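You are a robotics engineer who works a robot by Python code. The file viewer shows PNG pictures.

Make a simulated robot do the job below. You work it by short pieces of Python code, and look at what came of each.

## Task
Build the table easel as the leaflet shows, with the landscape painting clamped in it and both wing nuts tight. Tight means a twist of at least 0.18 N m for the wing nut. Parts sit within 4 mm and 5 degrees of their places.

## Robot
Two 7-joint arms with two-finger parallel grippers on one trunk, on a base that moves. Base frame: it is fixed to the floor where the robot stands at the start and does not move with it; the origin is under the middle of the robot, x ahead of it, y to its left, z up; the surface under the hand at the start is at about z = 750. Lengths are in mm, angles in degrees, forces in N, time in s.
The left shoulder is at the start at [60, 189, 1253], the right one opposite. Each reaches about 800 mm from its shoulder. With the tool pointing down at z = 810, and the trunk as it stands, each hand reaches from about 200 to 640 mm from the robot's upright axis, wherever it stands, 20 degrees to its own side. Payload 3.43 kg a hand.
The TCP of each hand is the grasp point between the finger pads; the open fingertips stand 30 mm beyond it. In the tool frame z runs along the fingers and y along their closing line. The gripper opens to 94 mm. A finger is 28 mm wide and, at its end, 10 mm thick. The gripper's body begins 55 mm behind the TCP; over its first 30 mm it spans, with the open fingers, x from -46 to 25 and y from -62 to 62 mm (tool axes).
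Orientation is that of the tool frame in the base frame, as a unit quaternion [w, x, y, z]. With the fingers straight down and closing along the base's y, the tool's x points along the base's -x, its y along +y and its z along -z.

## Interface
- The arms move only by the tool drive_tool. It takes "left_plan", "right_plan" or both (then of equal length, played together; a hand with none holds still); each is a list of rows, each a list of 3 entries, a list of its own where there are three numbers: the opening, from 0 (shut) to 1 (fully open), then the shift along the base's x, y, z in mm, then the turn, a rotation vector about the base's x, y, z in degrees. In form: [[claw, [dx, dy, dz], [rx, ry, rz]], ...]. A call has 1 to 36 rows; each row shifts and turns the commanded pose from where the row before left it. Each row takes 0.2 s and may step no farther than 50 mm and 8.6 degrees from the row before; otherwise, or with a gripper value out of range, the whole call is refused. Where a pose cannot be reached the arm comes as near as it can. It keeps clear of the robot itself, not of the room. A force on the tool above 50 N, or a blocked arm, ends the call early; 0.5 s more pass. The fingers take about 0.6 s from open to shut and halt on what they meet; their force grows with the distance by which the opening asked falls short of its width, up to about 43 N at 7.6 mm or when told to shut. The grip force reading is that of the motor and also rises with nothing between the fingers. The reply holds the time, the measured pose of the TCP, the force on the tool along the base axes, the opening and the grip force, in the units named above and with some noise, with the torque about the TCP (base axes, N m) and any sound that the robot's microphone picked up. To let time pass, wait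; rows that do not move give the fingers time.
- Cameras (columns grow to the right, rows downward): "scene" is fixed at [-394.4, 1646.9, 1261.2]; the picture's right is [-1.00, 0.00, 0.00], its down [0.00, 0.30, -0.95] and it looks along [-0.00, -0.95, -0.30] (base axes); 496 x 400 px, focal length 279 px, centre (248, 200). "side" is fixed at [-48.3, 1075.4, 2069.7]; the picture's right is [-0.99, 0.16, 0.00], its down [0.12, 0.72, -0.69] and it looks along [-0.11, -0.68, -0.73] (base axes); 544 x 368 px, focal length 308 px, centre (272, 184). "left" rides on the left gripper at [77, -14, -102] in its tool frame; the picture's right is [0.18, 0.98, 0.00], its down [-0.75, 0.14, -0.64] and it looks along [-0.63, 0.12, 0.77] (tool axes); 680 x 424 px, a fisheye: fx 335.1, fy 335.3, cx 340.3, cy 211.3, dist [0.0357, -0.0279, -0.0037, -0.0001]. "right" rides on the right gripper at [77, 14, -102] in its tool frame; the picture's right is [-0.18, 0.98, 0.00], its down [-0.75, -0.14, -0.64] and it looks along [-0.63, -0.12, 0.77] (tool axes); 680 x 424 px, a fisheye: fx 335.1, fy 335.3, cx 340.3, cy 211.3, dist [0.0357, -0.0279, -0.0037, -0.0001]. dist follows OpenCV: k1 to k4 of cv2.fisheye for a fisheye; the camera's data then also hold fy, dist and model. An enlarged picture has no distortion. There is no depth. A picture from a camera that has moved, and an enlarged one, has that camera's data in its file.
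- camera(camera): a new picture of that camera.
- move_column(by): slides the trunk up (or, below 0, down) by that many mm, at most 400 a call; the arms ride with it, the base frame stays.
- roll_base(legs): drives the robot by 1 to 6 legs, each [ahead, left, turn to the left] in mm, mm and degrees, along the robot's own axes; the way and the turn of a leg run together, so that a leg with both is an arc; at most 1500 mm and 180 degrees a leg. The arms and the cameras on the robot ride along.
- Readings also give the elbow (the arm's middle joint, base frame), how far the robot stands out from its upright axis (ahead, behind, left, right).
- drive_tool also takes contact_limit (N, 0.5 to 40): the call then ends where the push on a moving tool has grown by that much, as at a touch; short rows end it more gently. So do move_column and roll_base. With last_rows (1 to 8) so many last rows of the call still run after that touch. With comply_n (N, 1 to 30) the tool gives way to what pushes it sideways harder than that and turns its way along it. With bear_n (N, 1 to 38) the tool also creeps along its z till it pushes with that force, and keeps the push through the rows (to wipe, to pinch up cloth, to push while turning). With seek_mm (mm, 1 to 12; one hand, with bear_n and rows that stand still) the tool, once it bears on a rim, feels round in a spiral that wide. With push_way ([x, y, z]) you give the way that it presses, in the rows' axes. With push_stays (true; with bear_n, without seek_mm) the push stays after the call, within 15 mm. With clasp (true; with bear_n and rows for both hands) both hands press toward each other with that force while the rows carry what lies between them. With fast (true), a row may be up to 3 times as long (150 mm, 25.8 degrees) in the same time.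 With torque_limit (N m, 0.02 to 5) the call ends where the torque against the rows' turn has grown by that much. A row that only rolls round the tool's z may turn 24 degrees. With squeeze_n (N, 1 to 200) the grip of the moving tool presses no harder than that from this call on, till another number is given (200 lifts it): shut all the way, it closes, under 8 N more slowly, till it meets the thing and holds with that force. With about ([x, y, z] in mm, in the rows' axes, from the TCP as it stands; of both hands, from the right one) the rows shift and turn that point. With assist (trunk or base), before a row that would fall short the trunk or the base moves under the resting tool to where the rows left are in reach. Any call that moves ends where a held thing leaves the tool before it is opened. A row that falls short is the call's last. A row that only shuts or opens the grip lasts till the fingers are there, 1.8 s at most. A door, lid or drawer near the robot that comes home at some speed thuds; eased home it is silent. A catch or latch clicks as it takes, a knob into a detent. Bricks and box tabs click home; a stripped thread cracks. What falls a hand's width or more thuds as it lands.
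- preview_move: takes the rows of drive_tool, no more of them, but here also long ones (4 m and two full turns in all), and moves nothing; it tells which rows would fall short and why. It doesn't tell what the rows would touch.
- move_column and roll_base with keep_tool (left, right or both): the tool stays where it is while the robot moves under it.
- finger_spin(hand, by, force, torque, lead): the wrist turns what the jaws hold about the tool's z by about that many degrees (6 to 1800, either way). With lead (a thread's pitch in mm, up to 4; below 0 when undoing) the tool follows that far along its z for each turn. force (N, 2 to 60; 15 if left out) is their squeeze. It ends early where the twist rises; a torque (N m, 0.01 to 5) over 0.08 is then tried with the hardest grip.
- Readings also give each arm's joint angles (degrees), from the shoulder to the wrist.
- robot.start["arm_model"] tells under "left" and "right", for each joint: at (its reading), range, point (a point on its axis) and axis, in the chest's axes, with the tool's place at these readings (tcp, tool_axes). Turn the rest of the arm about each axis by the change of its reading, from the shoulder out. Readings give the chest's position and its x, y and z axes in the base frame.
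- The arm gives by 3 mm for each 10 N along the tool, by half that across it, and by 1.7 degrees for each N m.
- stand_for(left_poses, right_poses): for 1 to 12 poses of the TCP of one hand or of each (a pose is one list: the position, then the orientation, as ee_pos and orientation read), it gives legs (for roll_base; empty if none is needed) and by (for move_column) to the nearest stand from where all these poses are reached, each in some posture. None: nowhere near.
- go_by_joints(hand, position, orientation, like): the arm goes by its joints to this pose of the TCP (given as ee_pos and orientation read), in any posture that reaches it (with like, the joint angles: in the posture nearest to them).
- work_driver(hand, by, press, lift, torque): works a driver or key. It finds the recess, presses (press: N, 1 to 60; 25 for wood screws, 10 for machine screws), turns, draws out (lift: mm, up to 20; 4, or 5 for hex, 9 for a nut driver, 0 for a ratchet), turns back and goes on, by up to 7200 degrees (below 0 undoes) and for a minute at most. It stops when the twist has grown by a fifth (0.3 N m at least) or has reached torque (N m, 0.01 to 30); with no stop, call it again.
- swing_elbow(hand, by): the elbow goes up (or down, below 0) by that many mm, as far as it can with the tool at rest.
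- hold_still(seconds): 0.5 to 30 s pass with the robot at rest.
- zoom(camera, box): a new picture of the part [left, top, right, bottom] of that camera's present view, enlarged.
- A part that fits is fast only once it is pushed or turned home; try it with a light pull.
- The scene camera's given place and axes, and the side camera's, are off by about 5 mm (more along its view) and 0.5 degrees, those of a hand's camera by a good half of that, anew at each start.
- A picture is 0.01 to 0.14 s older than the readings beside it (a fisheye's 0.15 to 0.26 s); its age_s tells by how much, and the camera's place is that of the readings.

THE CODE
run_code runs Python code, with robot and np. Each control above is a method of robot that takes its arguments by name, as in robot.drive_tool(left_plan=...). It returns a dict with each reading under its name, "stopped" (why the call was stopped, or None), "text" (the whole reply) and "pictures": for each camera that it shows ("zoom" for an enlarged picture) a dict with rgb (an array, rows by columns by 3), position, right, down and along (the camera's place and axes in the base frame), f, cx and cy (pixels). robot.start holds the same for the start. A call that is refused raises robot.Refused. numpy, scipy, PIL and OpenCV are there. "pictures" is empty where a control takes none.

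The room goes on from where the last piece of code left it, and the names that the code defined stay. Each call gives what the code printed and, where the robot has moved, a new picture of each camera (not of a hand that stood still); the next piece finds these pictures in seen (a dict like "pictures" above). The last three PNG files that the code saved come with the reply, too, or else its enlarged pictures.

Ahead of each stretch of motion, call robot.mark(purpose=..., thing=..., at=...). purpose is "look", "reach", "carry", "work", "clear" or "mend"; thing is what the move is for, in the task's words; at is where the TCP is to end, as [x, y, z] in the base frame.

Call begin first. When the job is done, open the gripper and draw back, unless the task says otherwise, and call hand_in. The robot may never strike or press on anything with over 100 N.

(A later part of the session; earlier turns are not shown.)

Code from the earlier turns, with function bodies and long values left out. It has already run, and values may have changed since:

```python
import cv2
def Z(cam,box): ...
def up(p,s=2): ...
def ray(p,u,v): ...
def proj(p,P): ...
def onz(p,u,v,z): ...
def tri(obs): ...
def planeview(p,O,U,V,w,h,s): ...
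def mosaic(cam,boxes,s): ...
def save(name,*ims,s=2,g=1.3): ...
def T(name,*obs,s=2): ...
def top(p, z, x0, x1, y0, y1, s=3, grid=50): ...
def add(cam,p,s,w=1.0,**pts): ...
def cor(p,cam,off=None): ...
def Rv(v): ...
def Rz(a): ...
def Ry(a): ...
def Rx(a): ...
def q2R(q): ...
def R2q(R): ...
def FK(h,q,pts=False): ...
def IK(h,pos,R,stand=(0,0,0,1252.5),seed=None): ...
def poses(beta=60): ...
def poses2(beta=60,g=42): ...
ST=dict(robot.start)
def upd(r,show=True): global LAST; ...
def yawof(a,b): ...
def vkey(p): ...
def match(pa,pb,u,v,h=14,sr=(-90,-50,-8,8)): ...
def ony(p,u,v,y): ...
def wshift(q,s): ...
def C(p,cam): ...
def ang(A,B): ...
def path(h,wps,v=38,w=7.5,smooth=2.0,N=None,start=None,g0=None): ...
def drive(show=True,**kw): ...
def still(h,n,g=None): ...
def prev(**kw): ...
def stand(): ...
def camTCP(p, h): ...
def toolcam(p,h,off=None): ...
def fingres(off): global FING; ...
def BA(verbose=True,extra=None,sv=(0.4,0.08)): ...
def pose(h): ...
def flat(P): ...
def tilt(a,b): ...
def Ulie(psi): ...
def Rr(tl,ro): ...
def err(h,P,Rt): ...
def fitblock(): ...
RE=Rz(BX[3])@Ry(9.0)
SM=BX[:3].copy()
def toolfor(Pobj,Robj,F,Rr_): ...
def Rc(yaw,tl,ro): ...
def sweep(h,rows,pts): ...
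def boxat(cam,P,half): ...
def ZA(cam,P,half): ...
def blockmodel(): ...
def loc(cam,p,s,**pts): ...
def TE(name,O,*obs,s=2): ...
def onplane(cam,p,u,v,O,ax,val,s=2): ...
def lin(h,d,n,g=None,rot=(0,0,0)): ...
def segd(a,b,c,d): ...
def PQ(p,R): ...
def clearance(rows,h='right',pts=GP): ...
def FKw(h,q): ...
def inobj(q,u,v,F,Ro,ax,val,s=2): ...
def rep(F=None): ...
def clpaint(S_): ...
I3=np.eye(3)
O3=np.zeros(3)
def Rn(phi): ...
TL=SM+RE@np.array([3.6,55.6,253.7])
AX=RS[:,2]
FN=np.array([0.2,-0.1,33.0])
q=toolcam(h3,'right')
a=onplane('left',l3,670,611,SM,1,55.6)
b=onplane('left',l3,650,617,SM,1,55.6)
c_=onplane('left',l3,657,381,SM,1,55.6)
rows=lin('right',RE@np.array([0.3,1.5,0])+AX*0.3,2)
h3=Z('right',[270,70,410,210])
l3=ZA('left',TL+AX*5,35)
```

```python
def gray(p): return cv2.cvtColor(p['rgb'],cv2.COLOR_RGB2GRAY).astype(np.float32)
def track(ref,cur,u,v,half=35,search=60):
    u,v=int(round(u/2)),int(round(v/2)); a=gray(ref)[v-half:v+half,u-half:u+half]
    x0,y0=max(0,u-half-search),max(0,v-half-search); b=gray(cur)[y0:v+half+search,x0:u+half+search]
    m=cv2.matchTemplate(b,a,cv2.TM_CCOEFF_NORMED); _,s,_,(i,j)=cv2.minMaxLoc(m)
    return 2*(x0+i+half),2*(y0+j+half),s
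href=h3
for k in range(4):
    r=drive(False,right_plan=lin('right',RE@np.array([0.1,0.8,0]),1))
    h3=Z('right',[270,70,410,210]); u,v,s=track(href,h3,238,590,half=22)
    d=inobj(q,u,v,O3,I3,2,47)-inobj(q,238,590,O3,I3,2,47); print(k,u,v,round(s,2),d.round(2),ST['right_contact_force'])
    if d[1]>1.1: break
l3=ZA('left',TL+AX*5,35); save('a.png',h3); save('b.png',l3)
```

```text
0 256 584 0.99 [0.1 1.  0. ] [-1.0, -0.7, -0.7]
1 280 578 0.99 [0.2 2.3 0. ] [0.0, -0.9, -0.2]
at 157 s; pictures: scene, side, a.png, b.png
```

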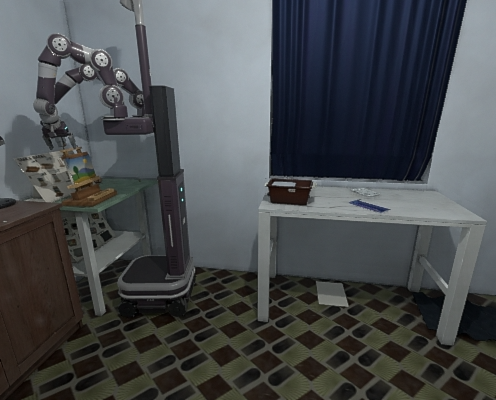

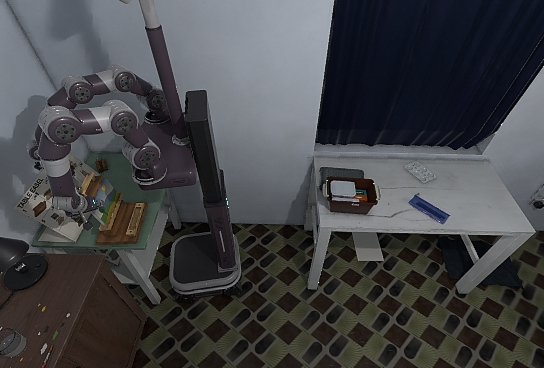

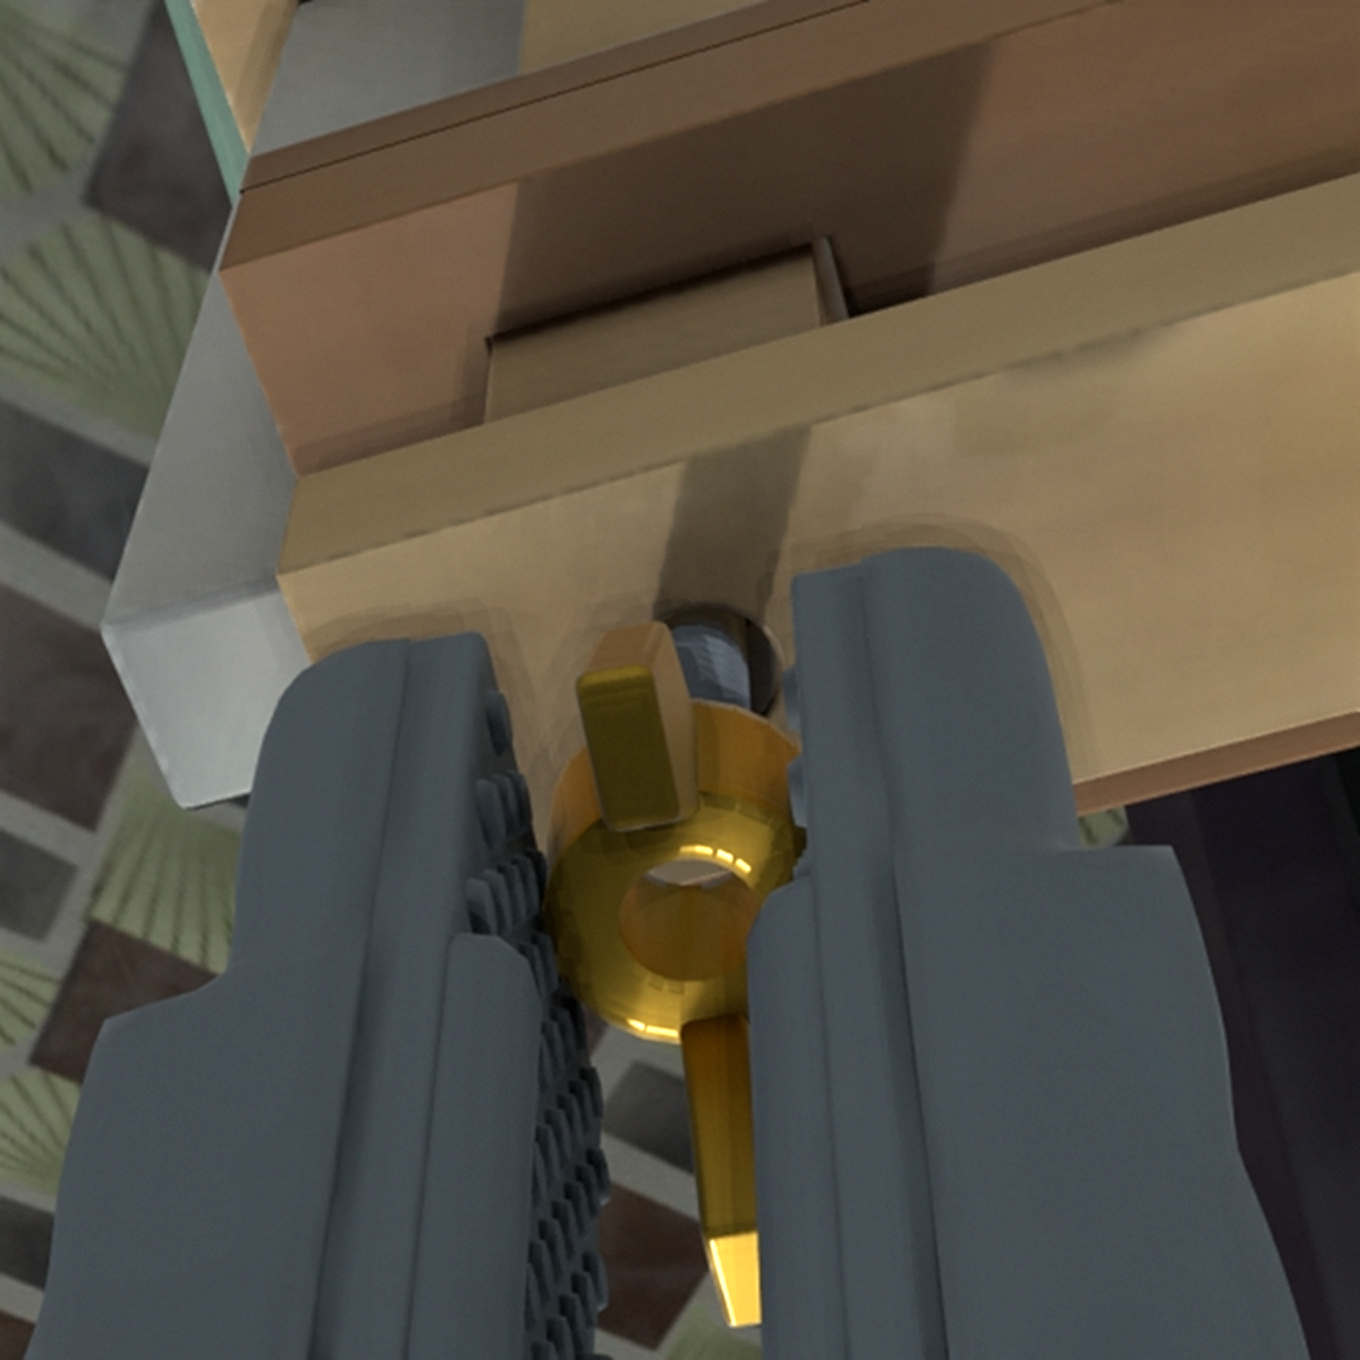

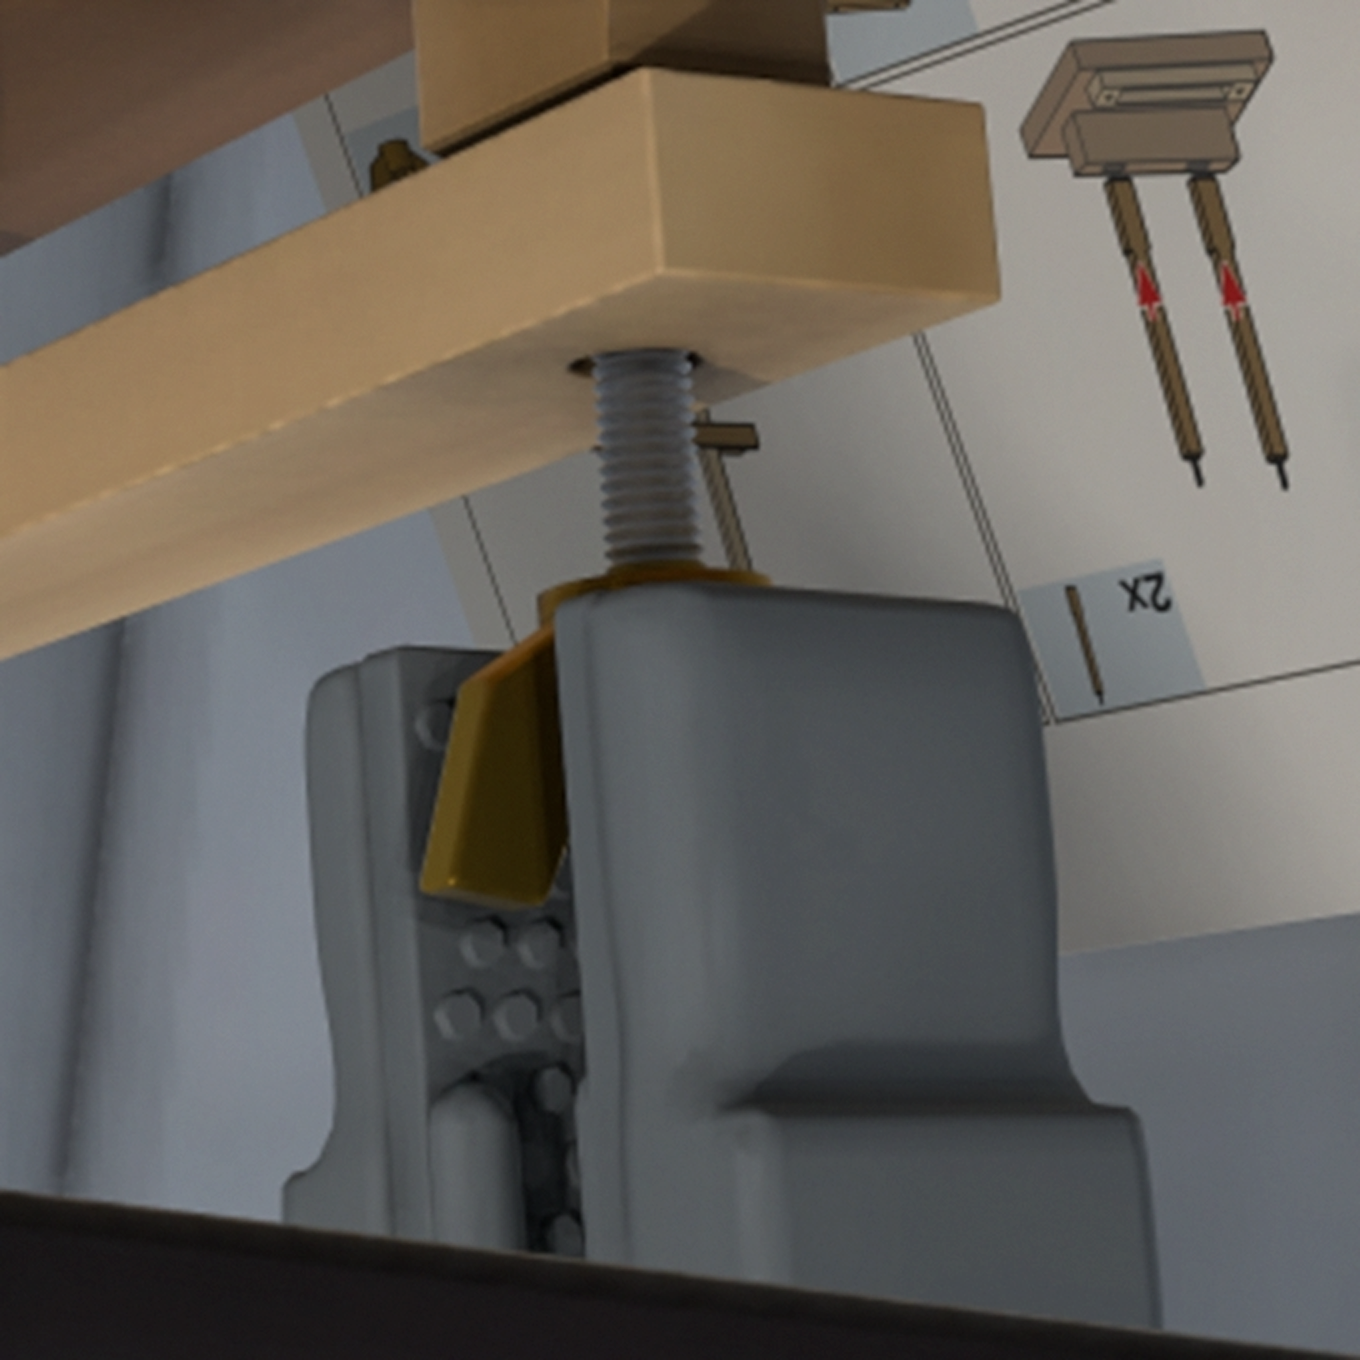

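```python
def roll(deg,n,g,ax=None):
    ax=pose('right')[1][:,2] if ax is None else ax
    return [[g,[0,0,0],[float(a) for a in ax*deg/n]] for _ in range(n)]
def tz():
    p,R=pose('right'); return float(np.array(ST['right_torque'])@R[:,2])
robot.mark(purpose='work',thing='wing nut',at=[float(a) for a in TL+AX*20])
ZT=-AX
rows=still('right',3,0.0)+roll(40,4,0.0,ZT)+roll(240,12,0.0,ZT)+roll(15,2,0.0,ZT)
print(robot.preview_move(right_plan=rows)['text'])
r=drive(right_plan=rows,bear_n=3,torque_limit=0.15); rep(FN); print(tz())
h3=Z('right',[270,70,410,210]); l3=ZA('left',TL+AX*5,35)
save('a.png',h3); save('b.png',l3)
```

```text
every row is in reach
time: 161.7
left_ee_pos: [536.7, 208.9, 1111.6]
left_orientation: [0.218, 0.591, 0.758, -0.171]
left_contact_force: [-0.2, -0.3, -0.4]
left_torque: [-0.02, 0.02, -0.02]
left_opening: 93.8
left_grasp_force: 0.0
left_joint angles: [33.4, 9.3, 51.0, 105.1, 52.5, 39.3, -157.8]
right_ee_pos: [630.4, 65.0, 1106.1]
right_orientation: [-0.046, 0.889, 0.449, -0.072]
right_contact_force: [0.0, -0.3, 0.4]
right_torque: [-0.01, -0.02, 0.0]
right_opening: 13.0
right_grasp_force: 25.1
right_joint angles: [-35.5, 42.5, 25.0, 68.3, 8.1, 51.9, 156.4]
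right joints allow a turn about the tool's z of: [10.0, -330.0]
robot x, y, heading: [211.4, -29.7, -0.1]
chest position: [214.0, -28.6, 1333.9]
obj [  4.8  56.6 252.9] F [-0.  -0.3  0.4] T(Ncm) [-0.8 -2.1 -0.1]
0.0013503412011006083
at 162 s; pictures: scene, right, side, a.png, b.png
```

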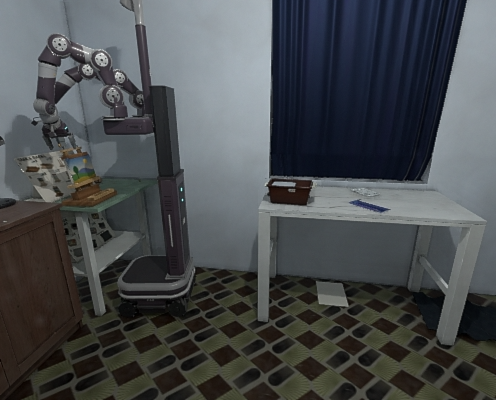

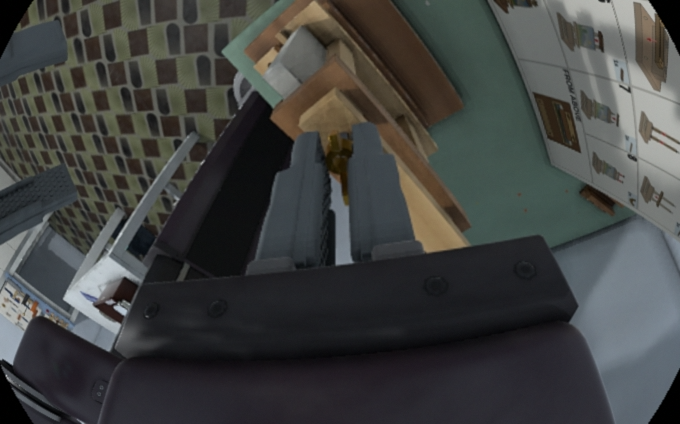

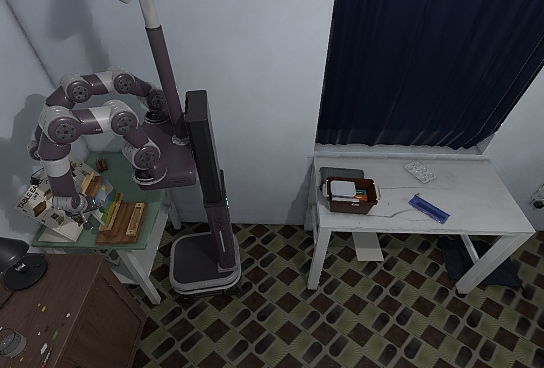

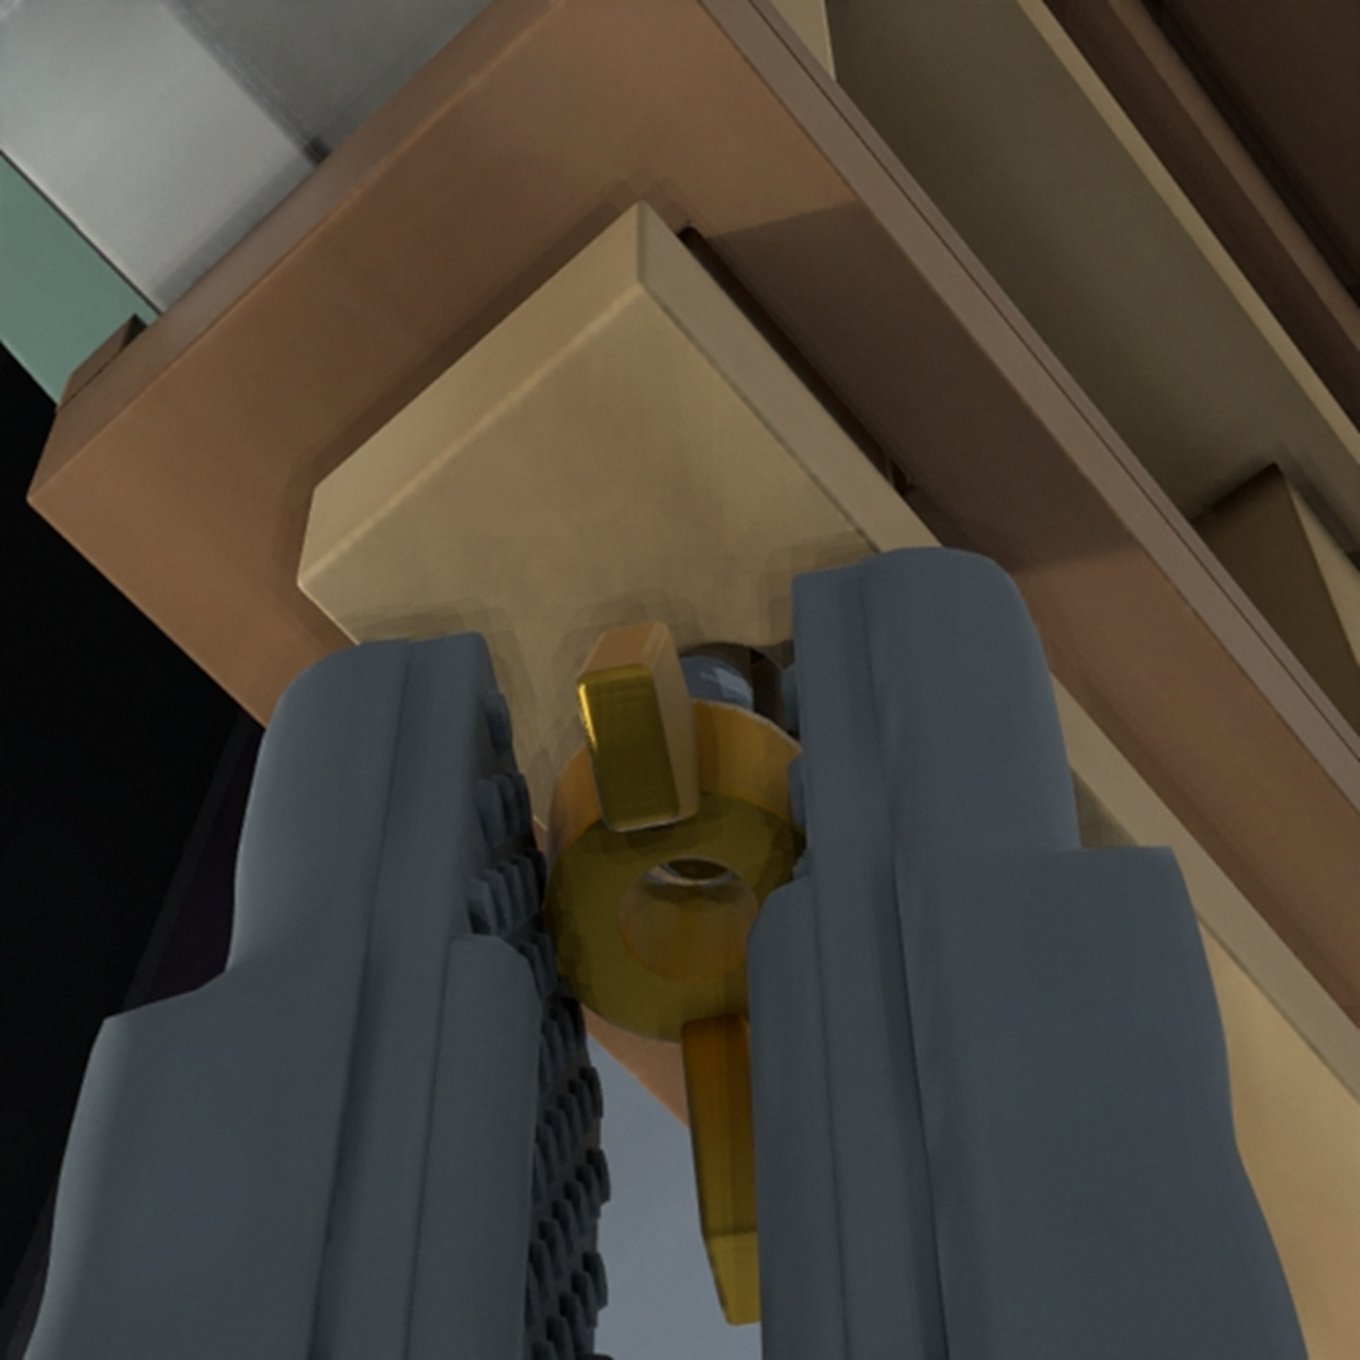

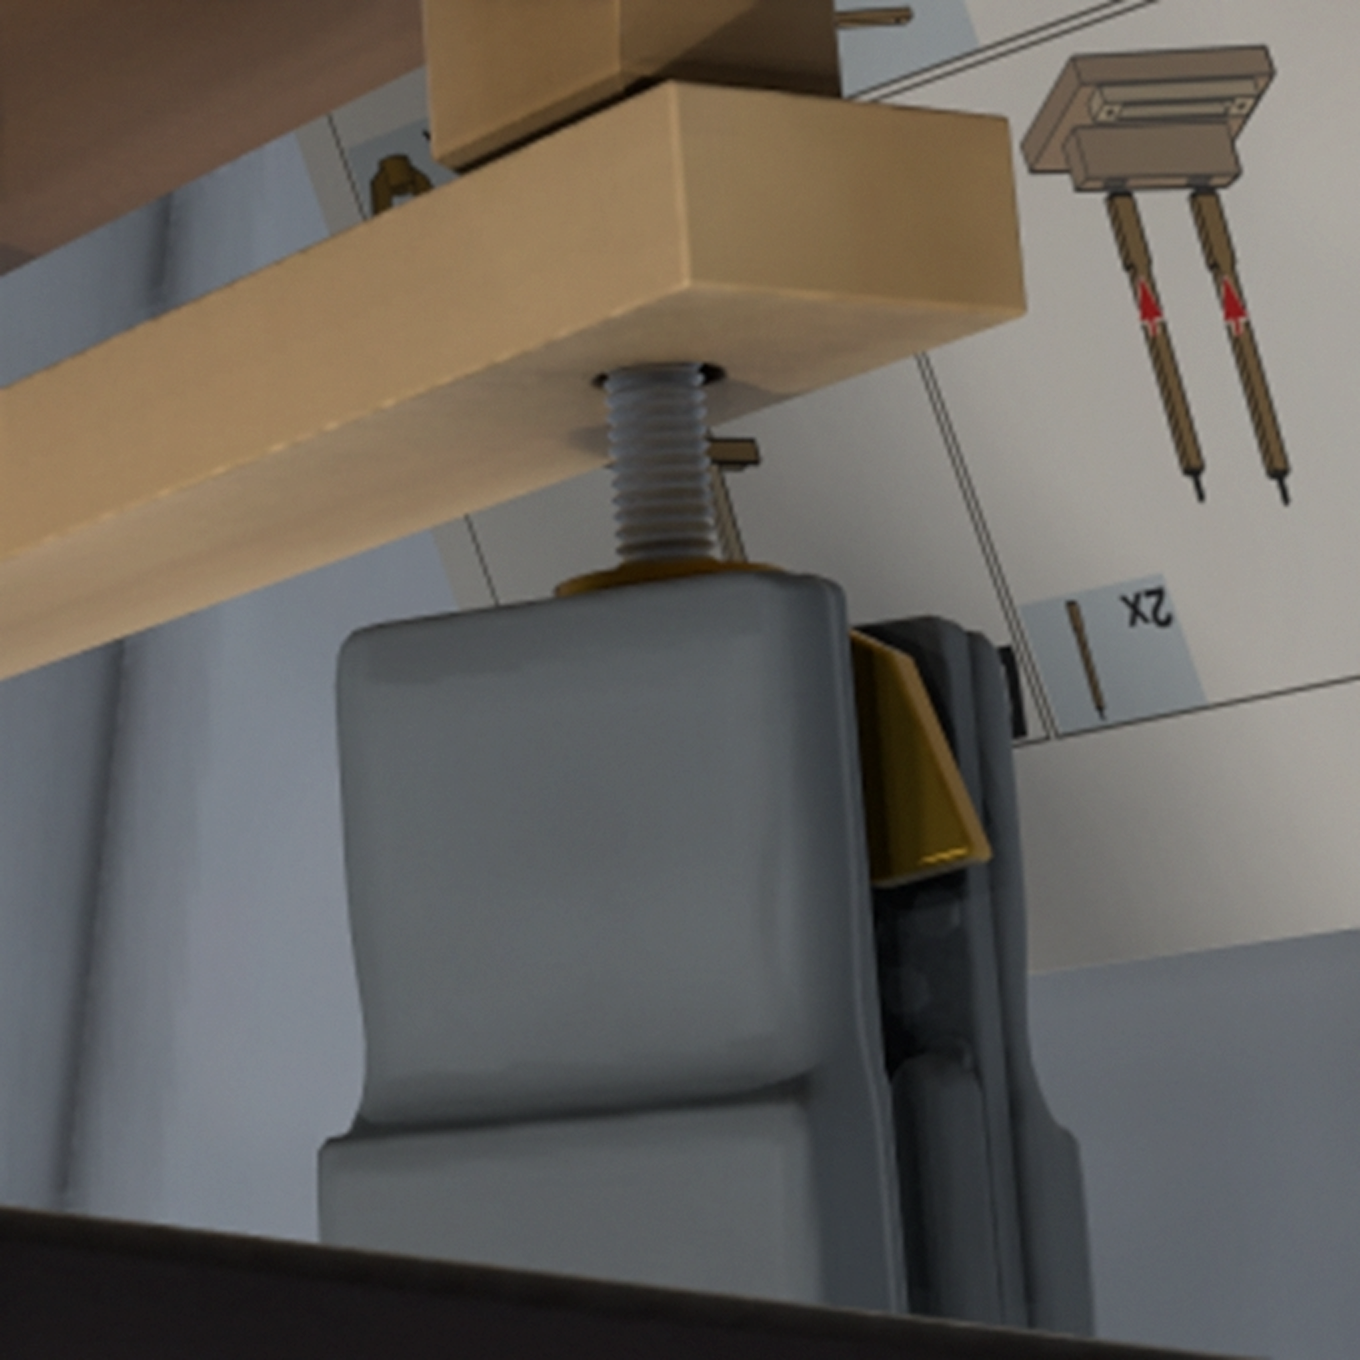

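```python
GO=0.47
r=drive(False,right_plan=[[0.22,[0,0,0],[0,0,0]]]); print(ST['time'],ST['right_opening'])
hA=Z('right',[270,70,410,210]); lA=ZA('left',TL+AX*5,35)
save('a.png',hA,lA,s=1)
```

```text
162.3 21.0
at 162 s; pictures: scene, right, side, a.png
```

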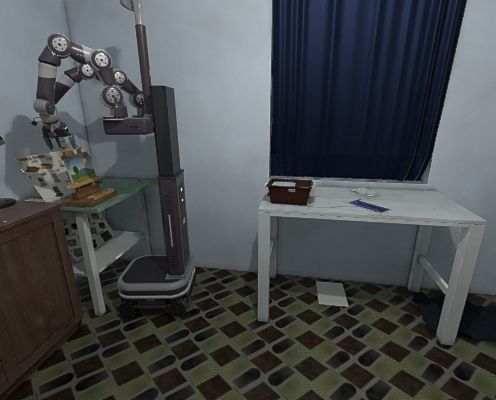

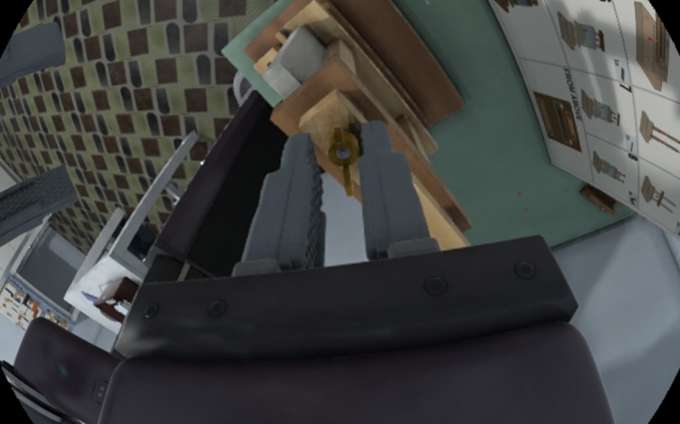

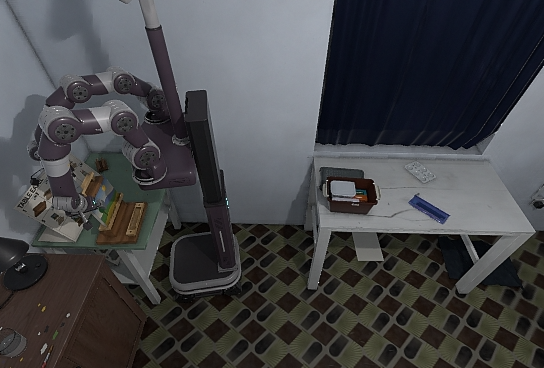

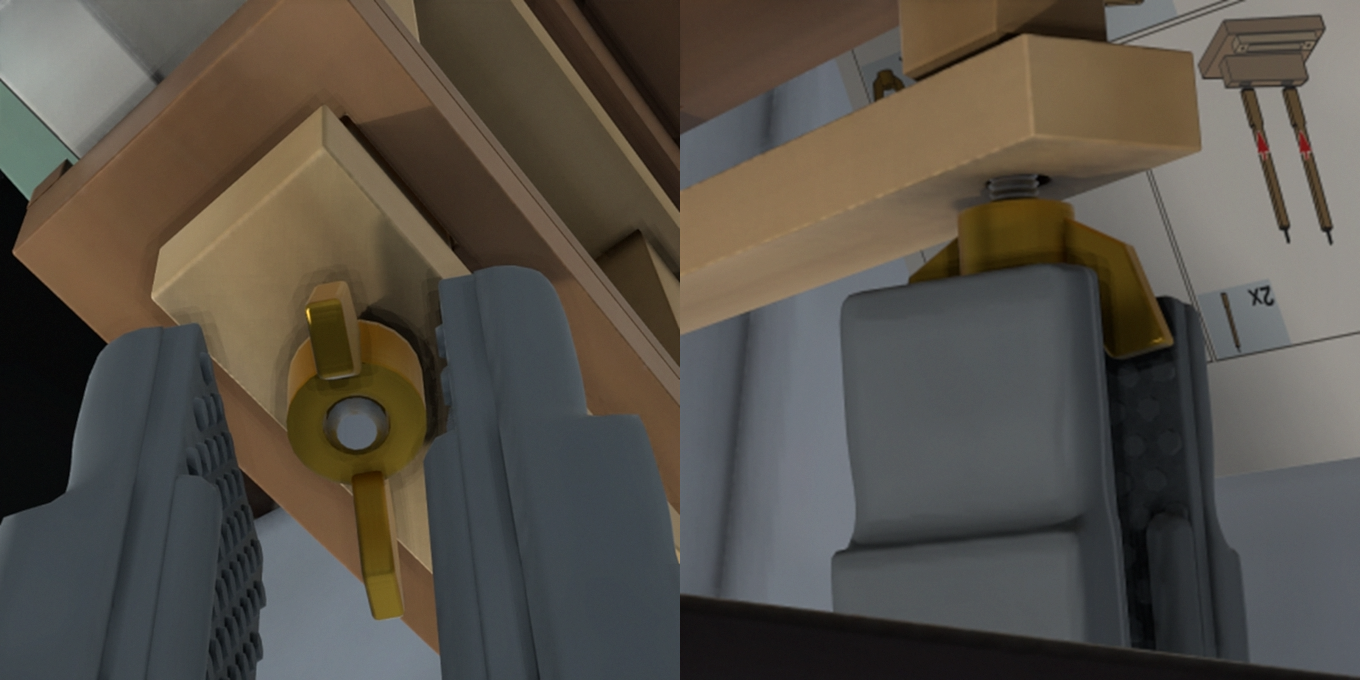

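```python
l5=ZA('left',TL-AX*6,22); save('b.png',l5); save('a.png',hA)
q=toolcam(hA,'right')
for z in(33,34,35): print(z,'boss top centre',inobj(q,714,850,O3,I3,2,z).round(2),'dia',np.linalg.norm(inobj(q,575,855,O3,I3,2,z)-inobj(q,853,845,O3,I3,2,z)).round(2))
```

```text
33 boss top centre [-1.4  0.9 33. ] dia 13.86
34 boss top centre [-1.9  0.8 34. ] dia 13.96
35 boss top centre [-2.5  0.7 35. ] dia 14.07
at 162 s; pictures: b.png, a.png
```

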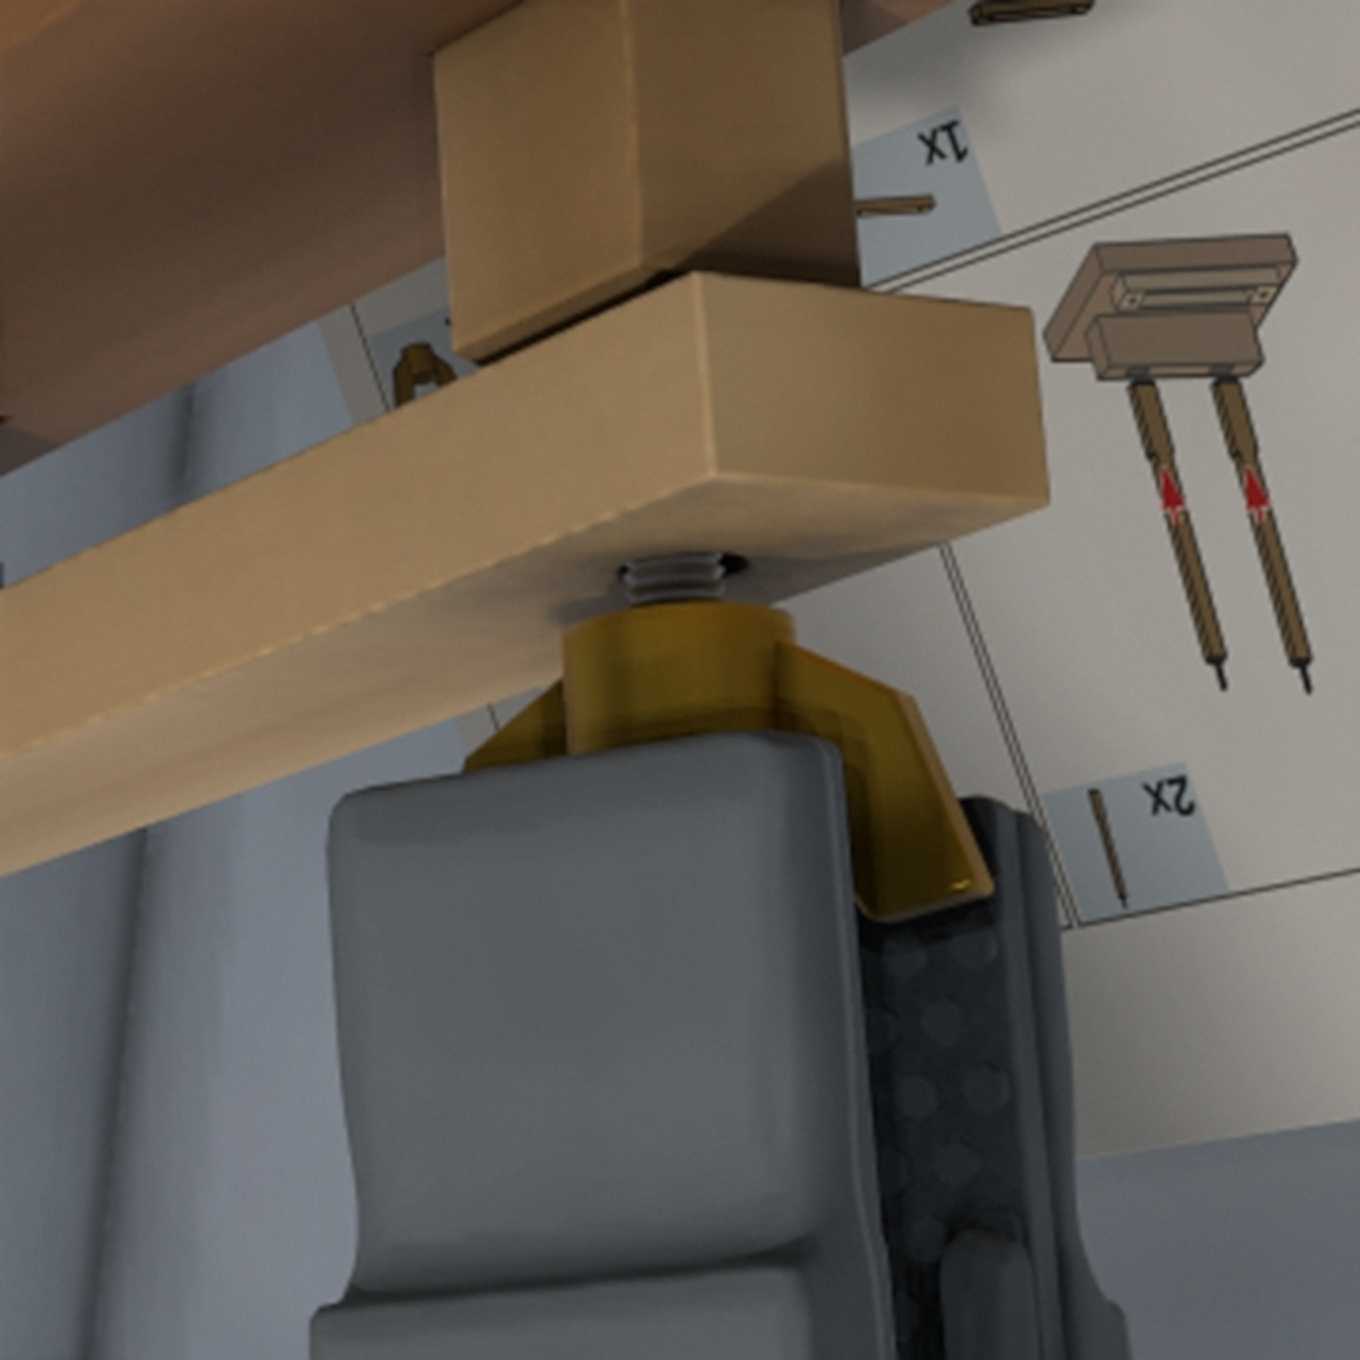

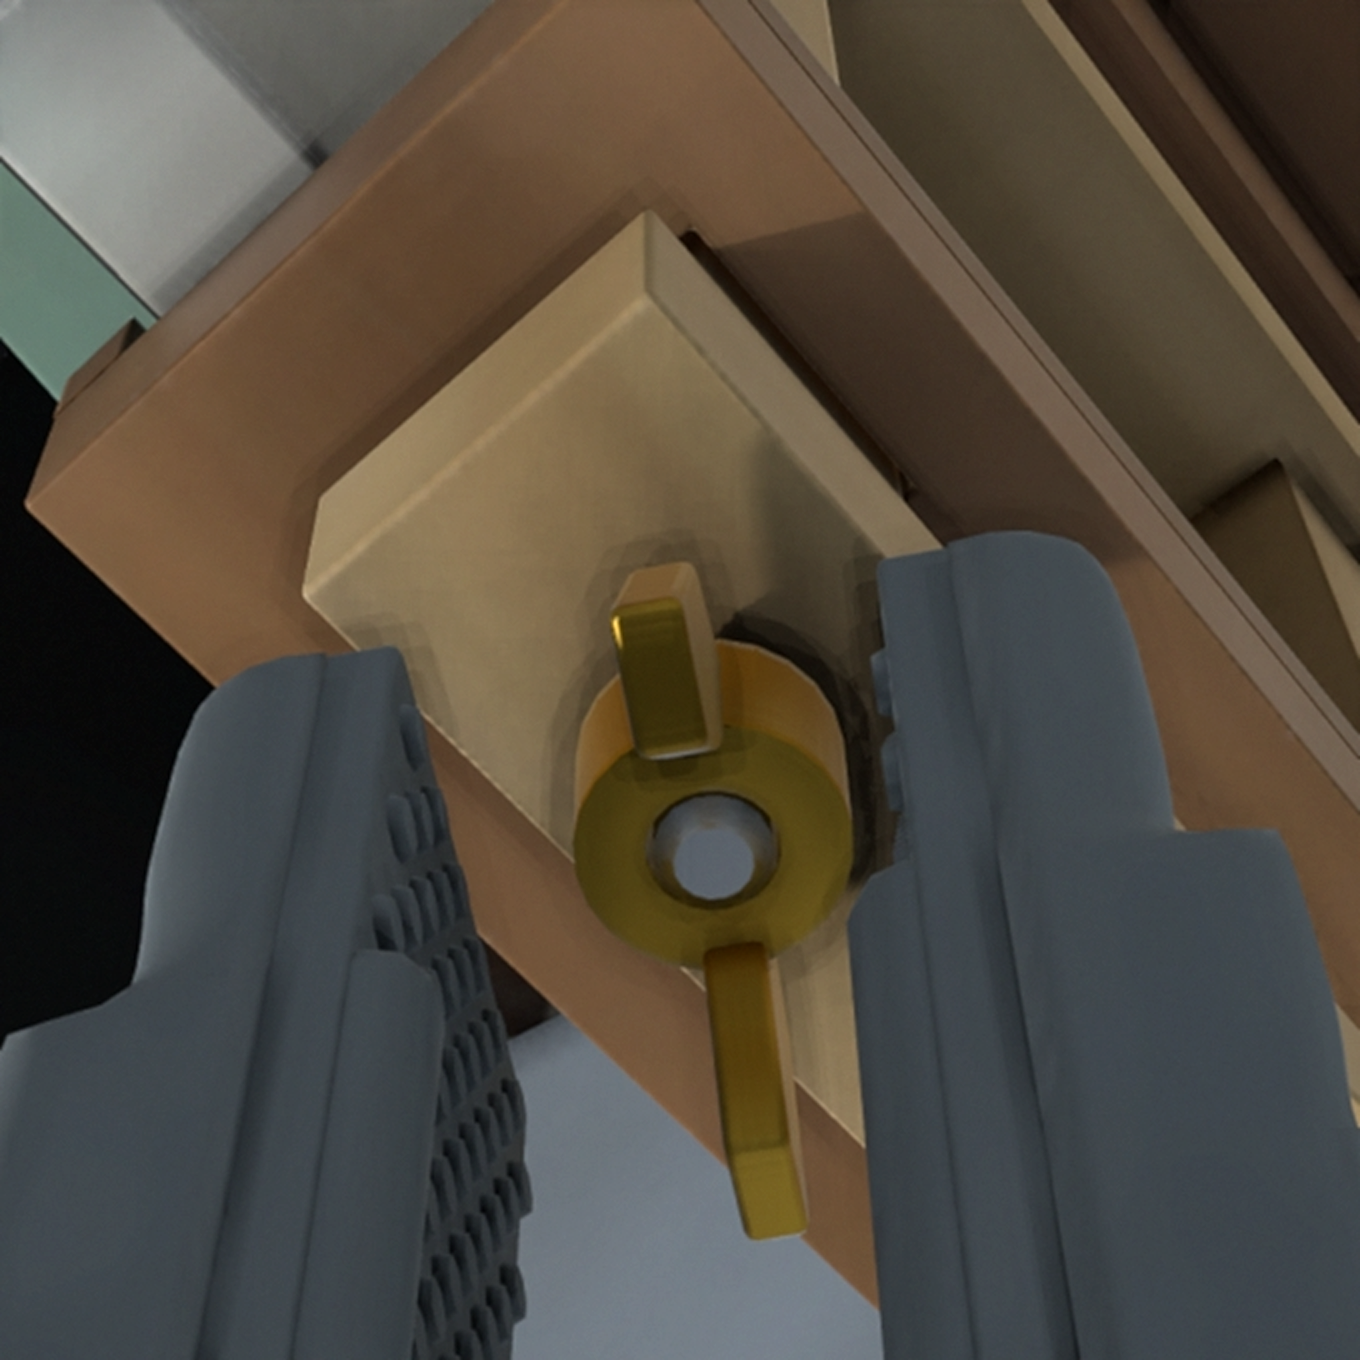

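```python
p,R=pose('right')
d=R@np.array([-1.4,0.7,0])+ZT*11
rows=lin('right',d,2,GO)+roll(-180,8,GO,ZT)
r=drive(right_plan=rows); rep(FN)
def look(P=None):
    global hA,lA
    hA=Z('right',[270,70,410,210]); lA=ZA('left',(TL if P is None else P)-AX*6,22); save('a.png',hA); save('b.png',lA)
look()
```

```text
time: 164.7
left_ee_pos: [536.7, 208.9, 1111.5]
left_orientation: [0.218, 0.591, 0.758, -0.171]
left_contact_force: [-0.8, 0.5, 1.0]
left_torque: [0.0, 0.0, -0.02]
left_opening: 93.8
left_grasp_force: 0.1
left_joint angles: [33.4, 9.3, 51.0, 105.1, 52.6, 39.3, -157.8]
right_ee_pos: [627.7, 63.7, 1094.9]
right_orientation: [-0.07, -0.45, 0.889, 0.046]
right_contact_force: [-1.0, -0.8, 0.0]
right_torque: [-0.01, 0.02, -0.02]
right_opening: 44.0
right_grasp_force: 0.0
right_joint angles: [-35.5, 41.6, 29.2, 65.9, 8.4, 50.7, -24.0]
right joints allow a turn about the tool's z of: [190.0, -150.0]
robot x, y, heading: [211.4, -29.7, -0.1]
chest position: [214.0, -28.5, 1333.9]
obj [  3.8  55.2 240.7] F [-0.9 -0.9 -0.1] T(Ncm) [-0.9  1.9 -2.2]
at 165 s; pictures: scene, right, side, a.png, b.png
```

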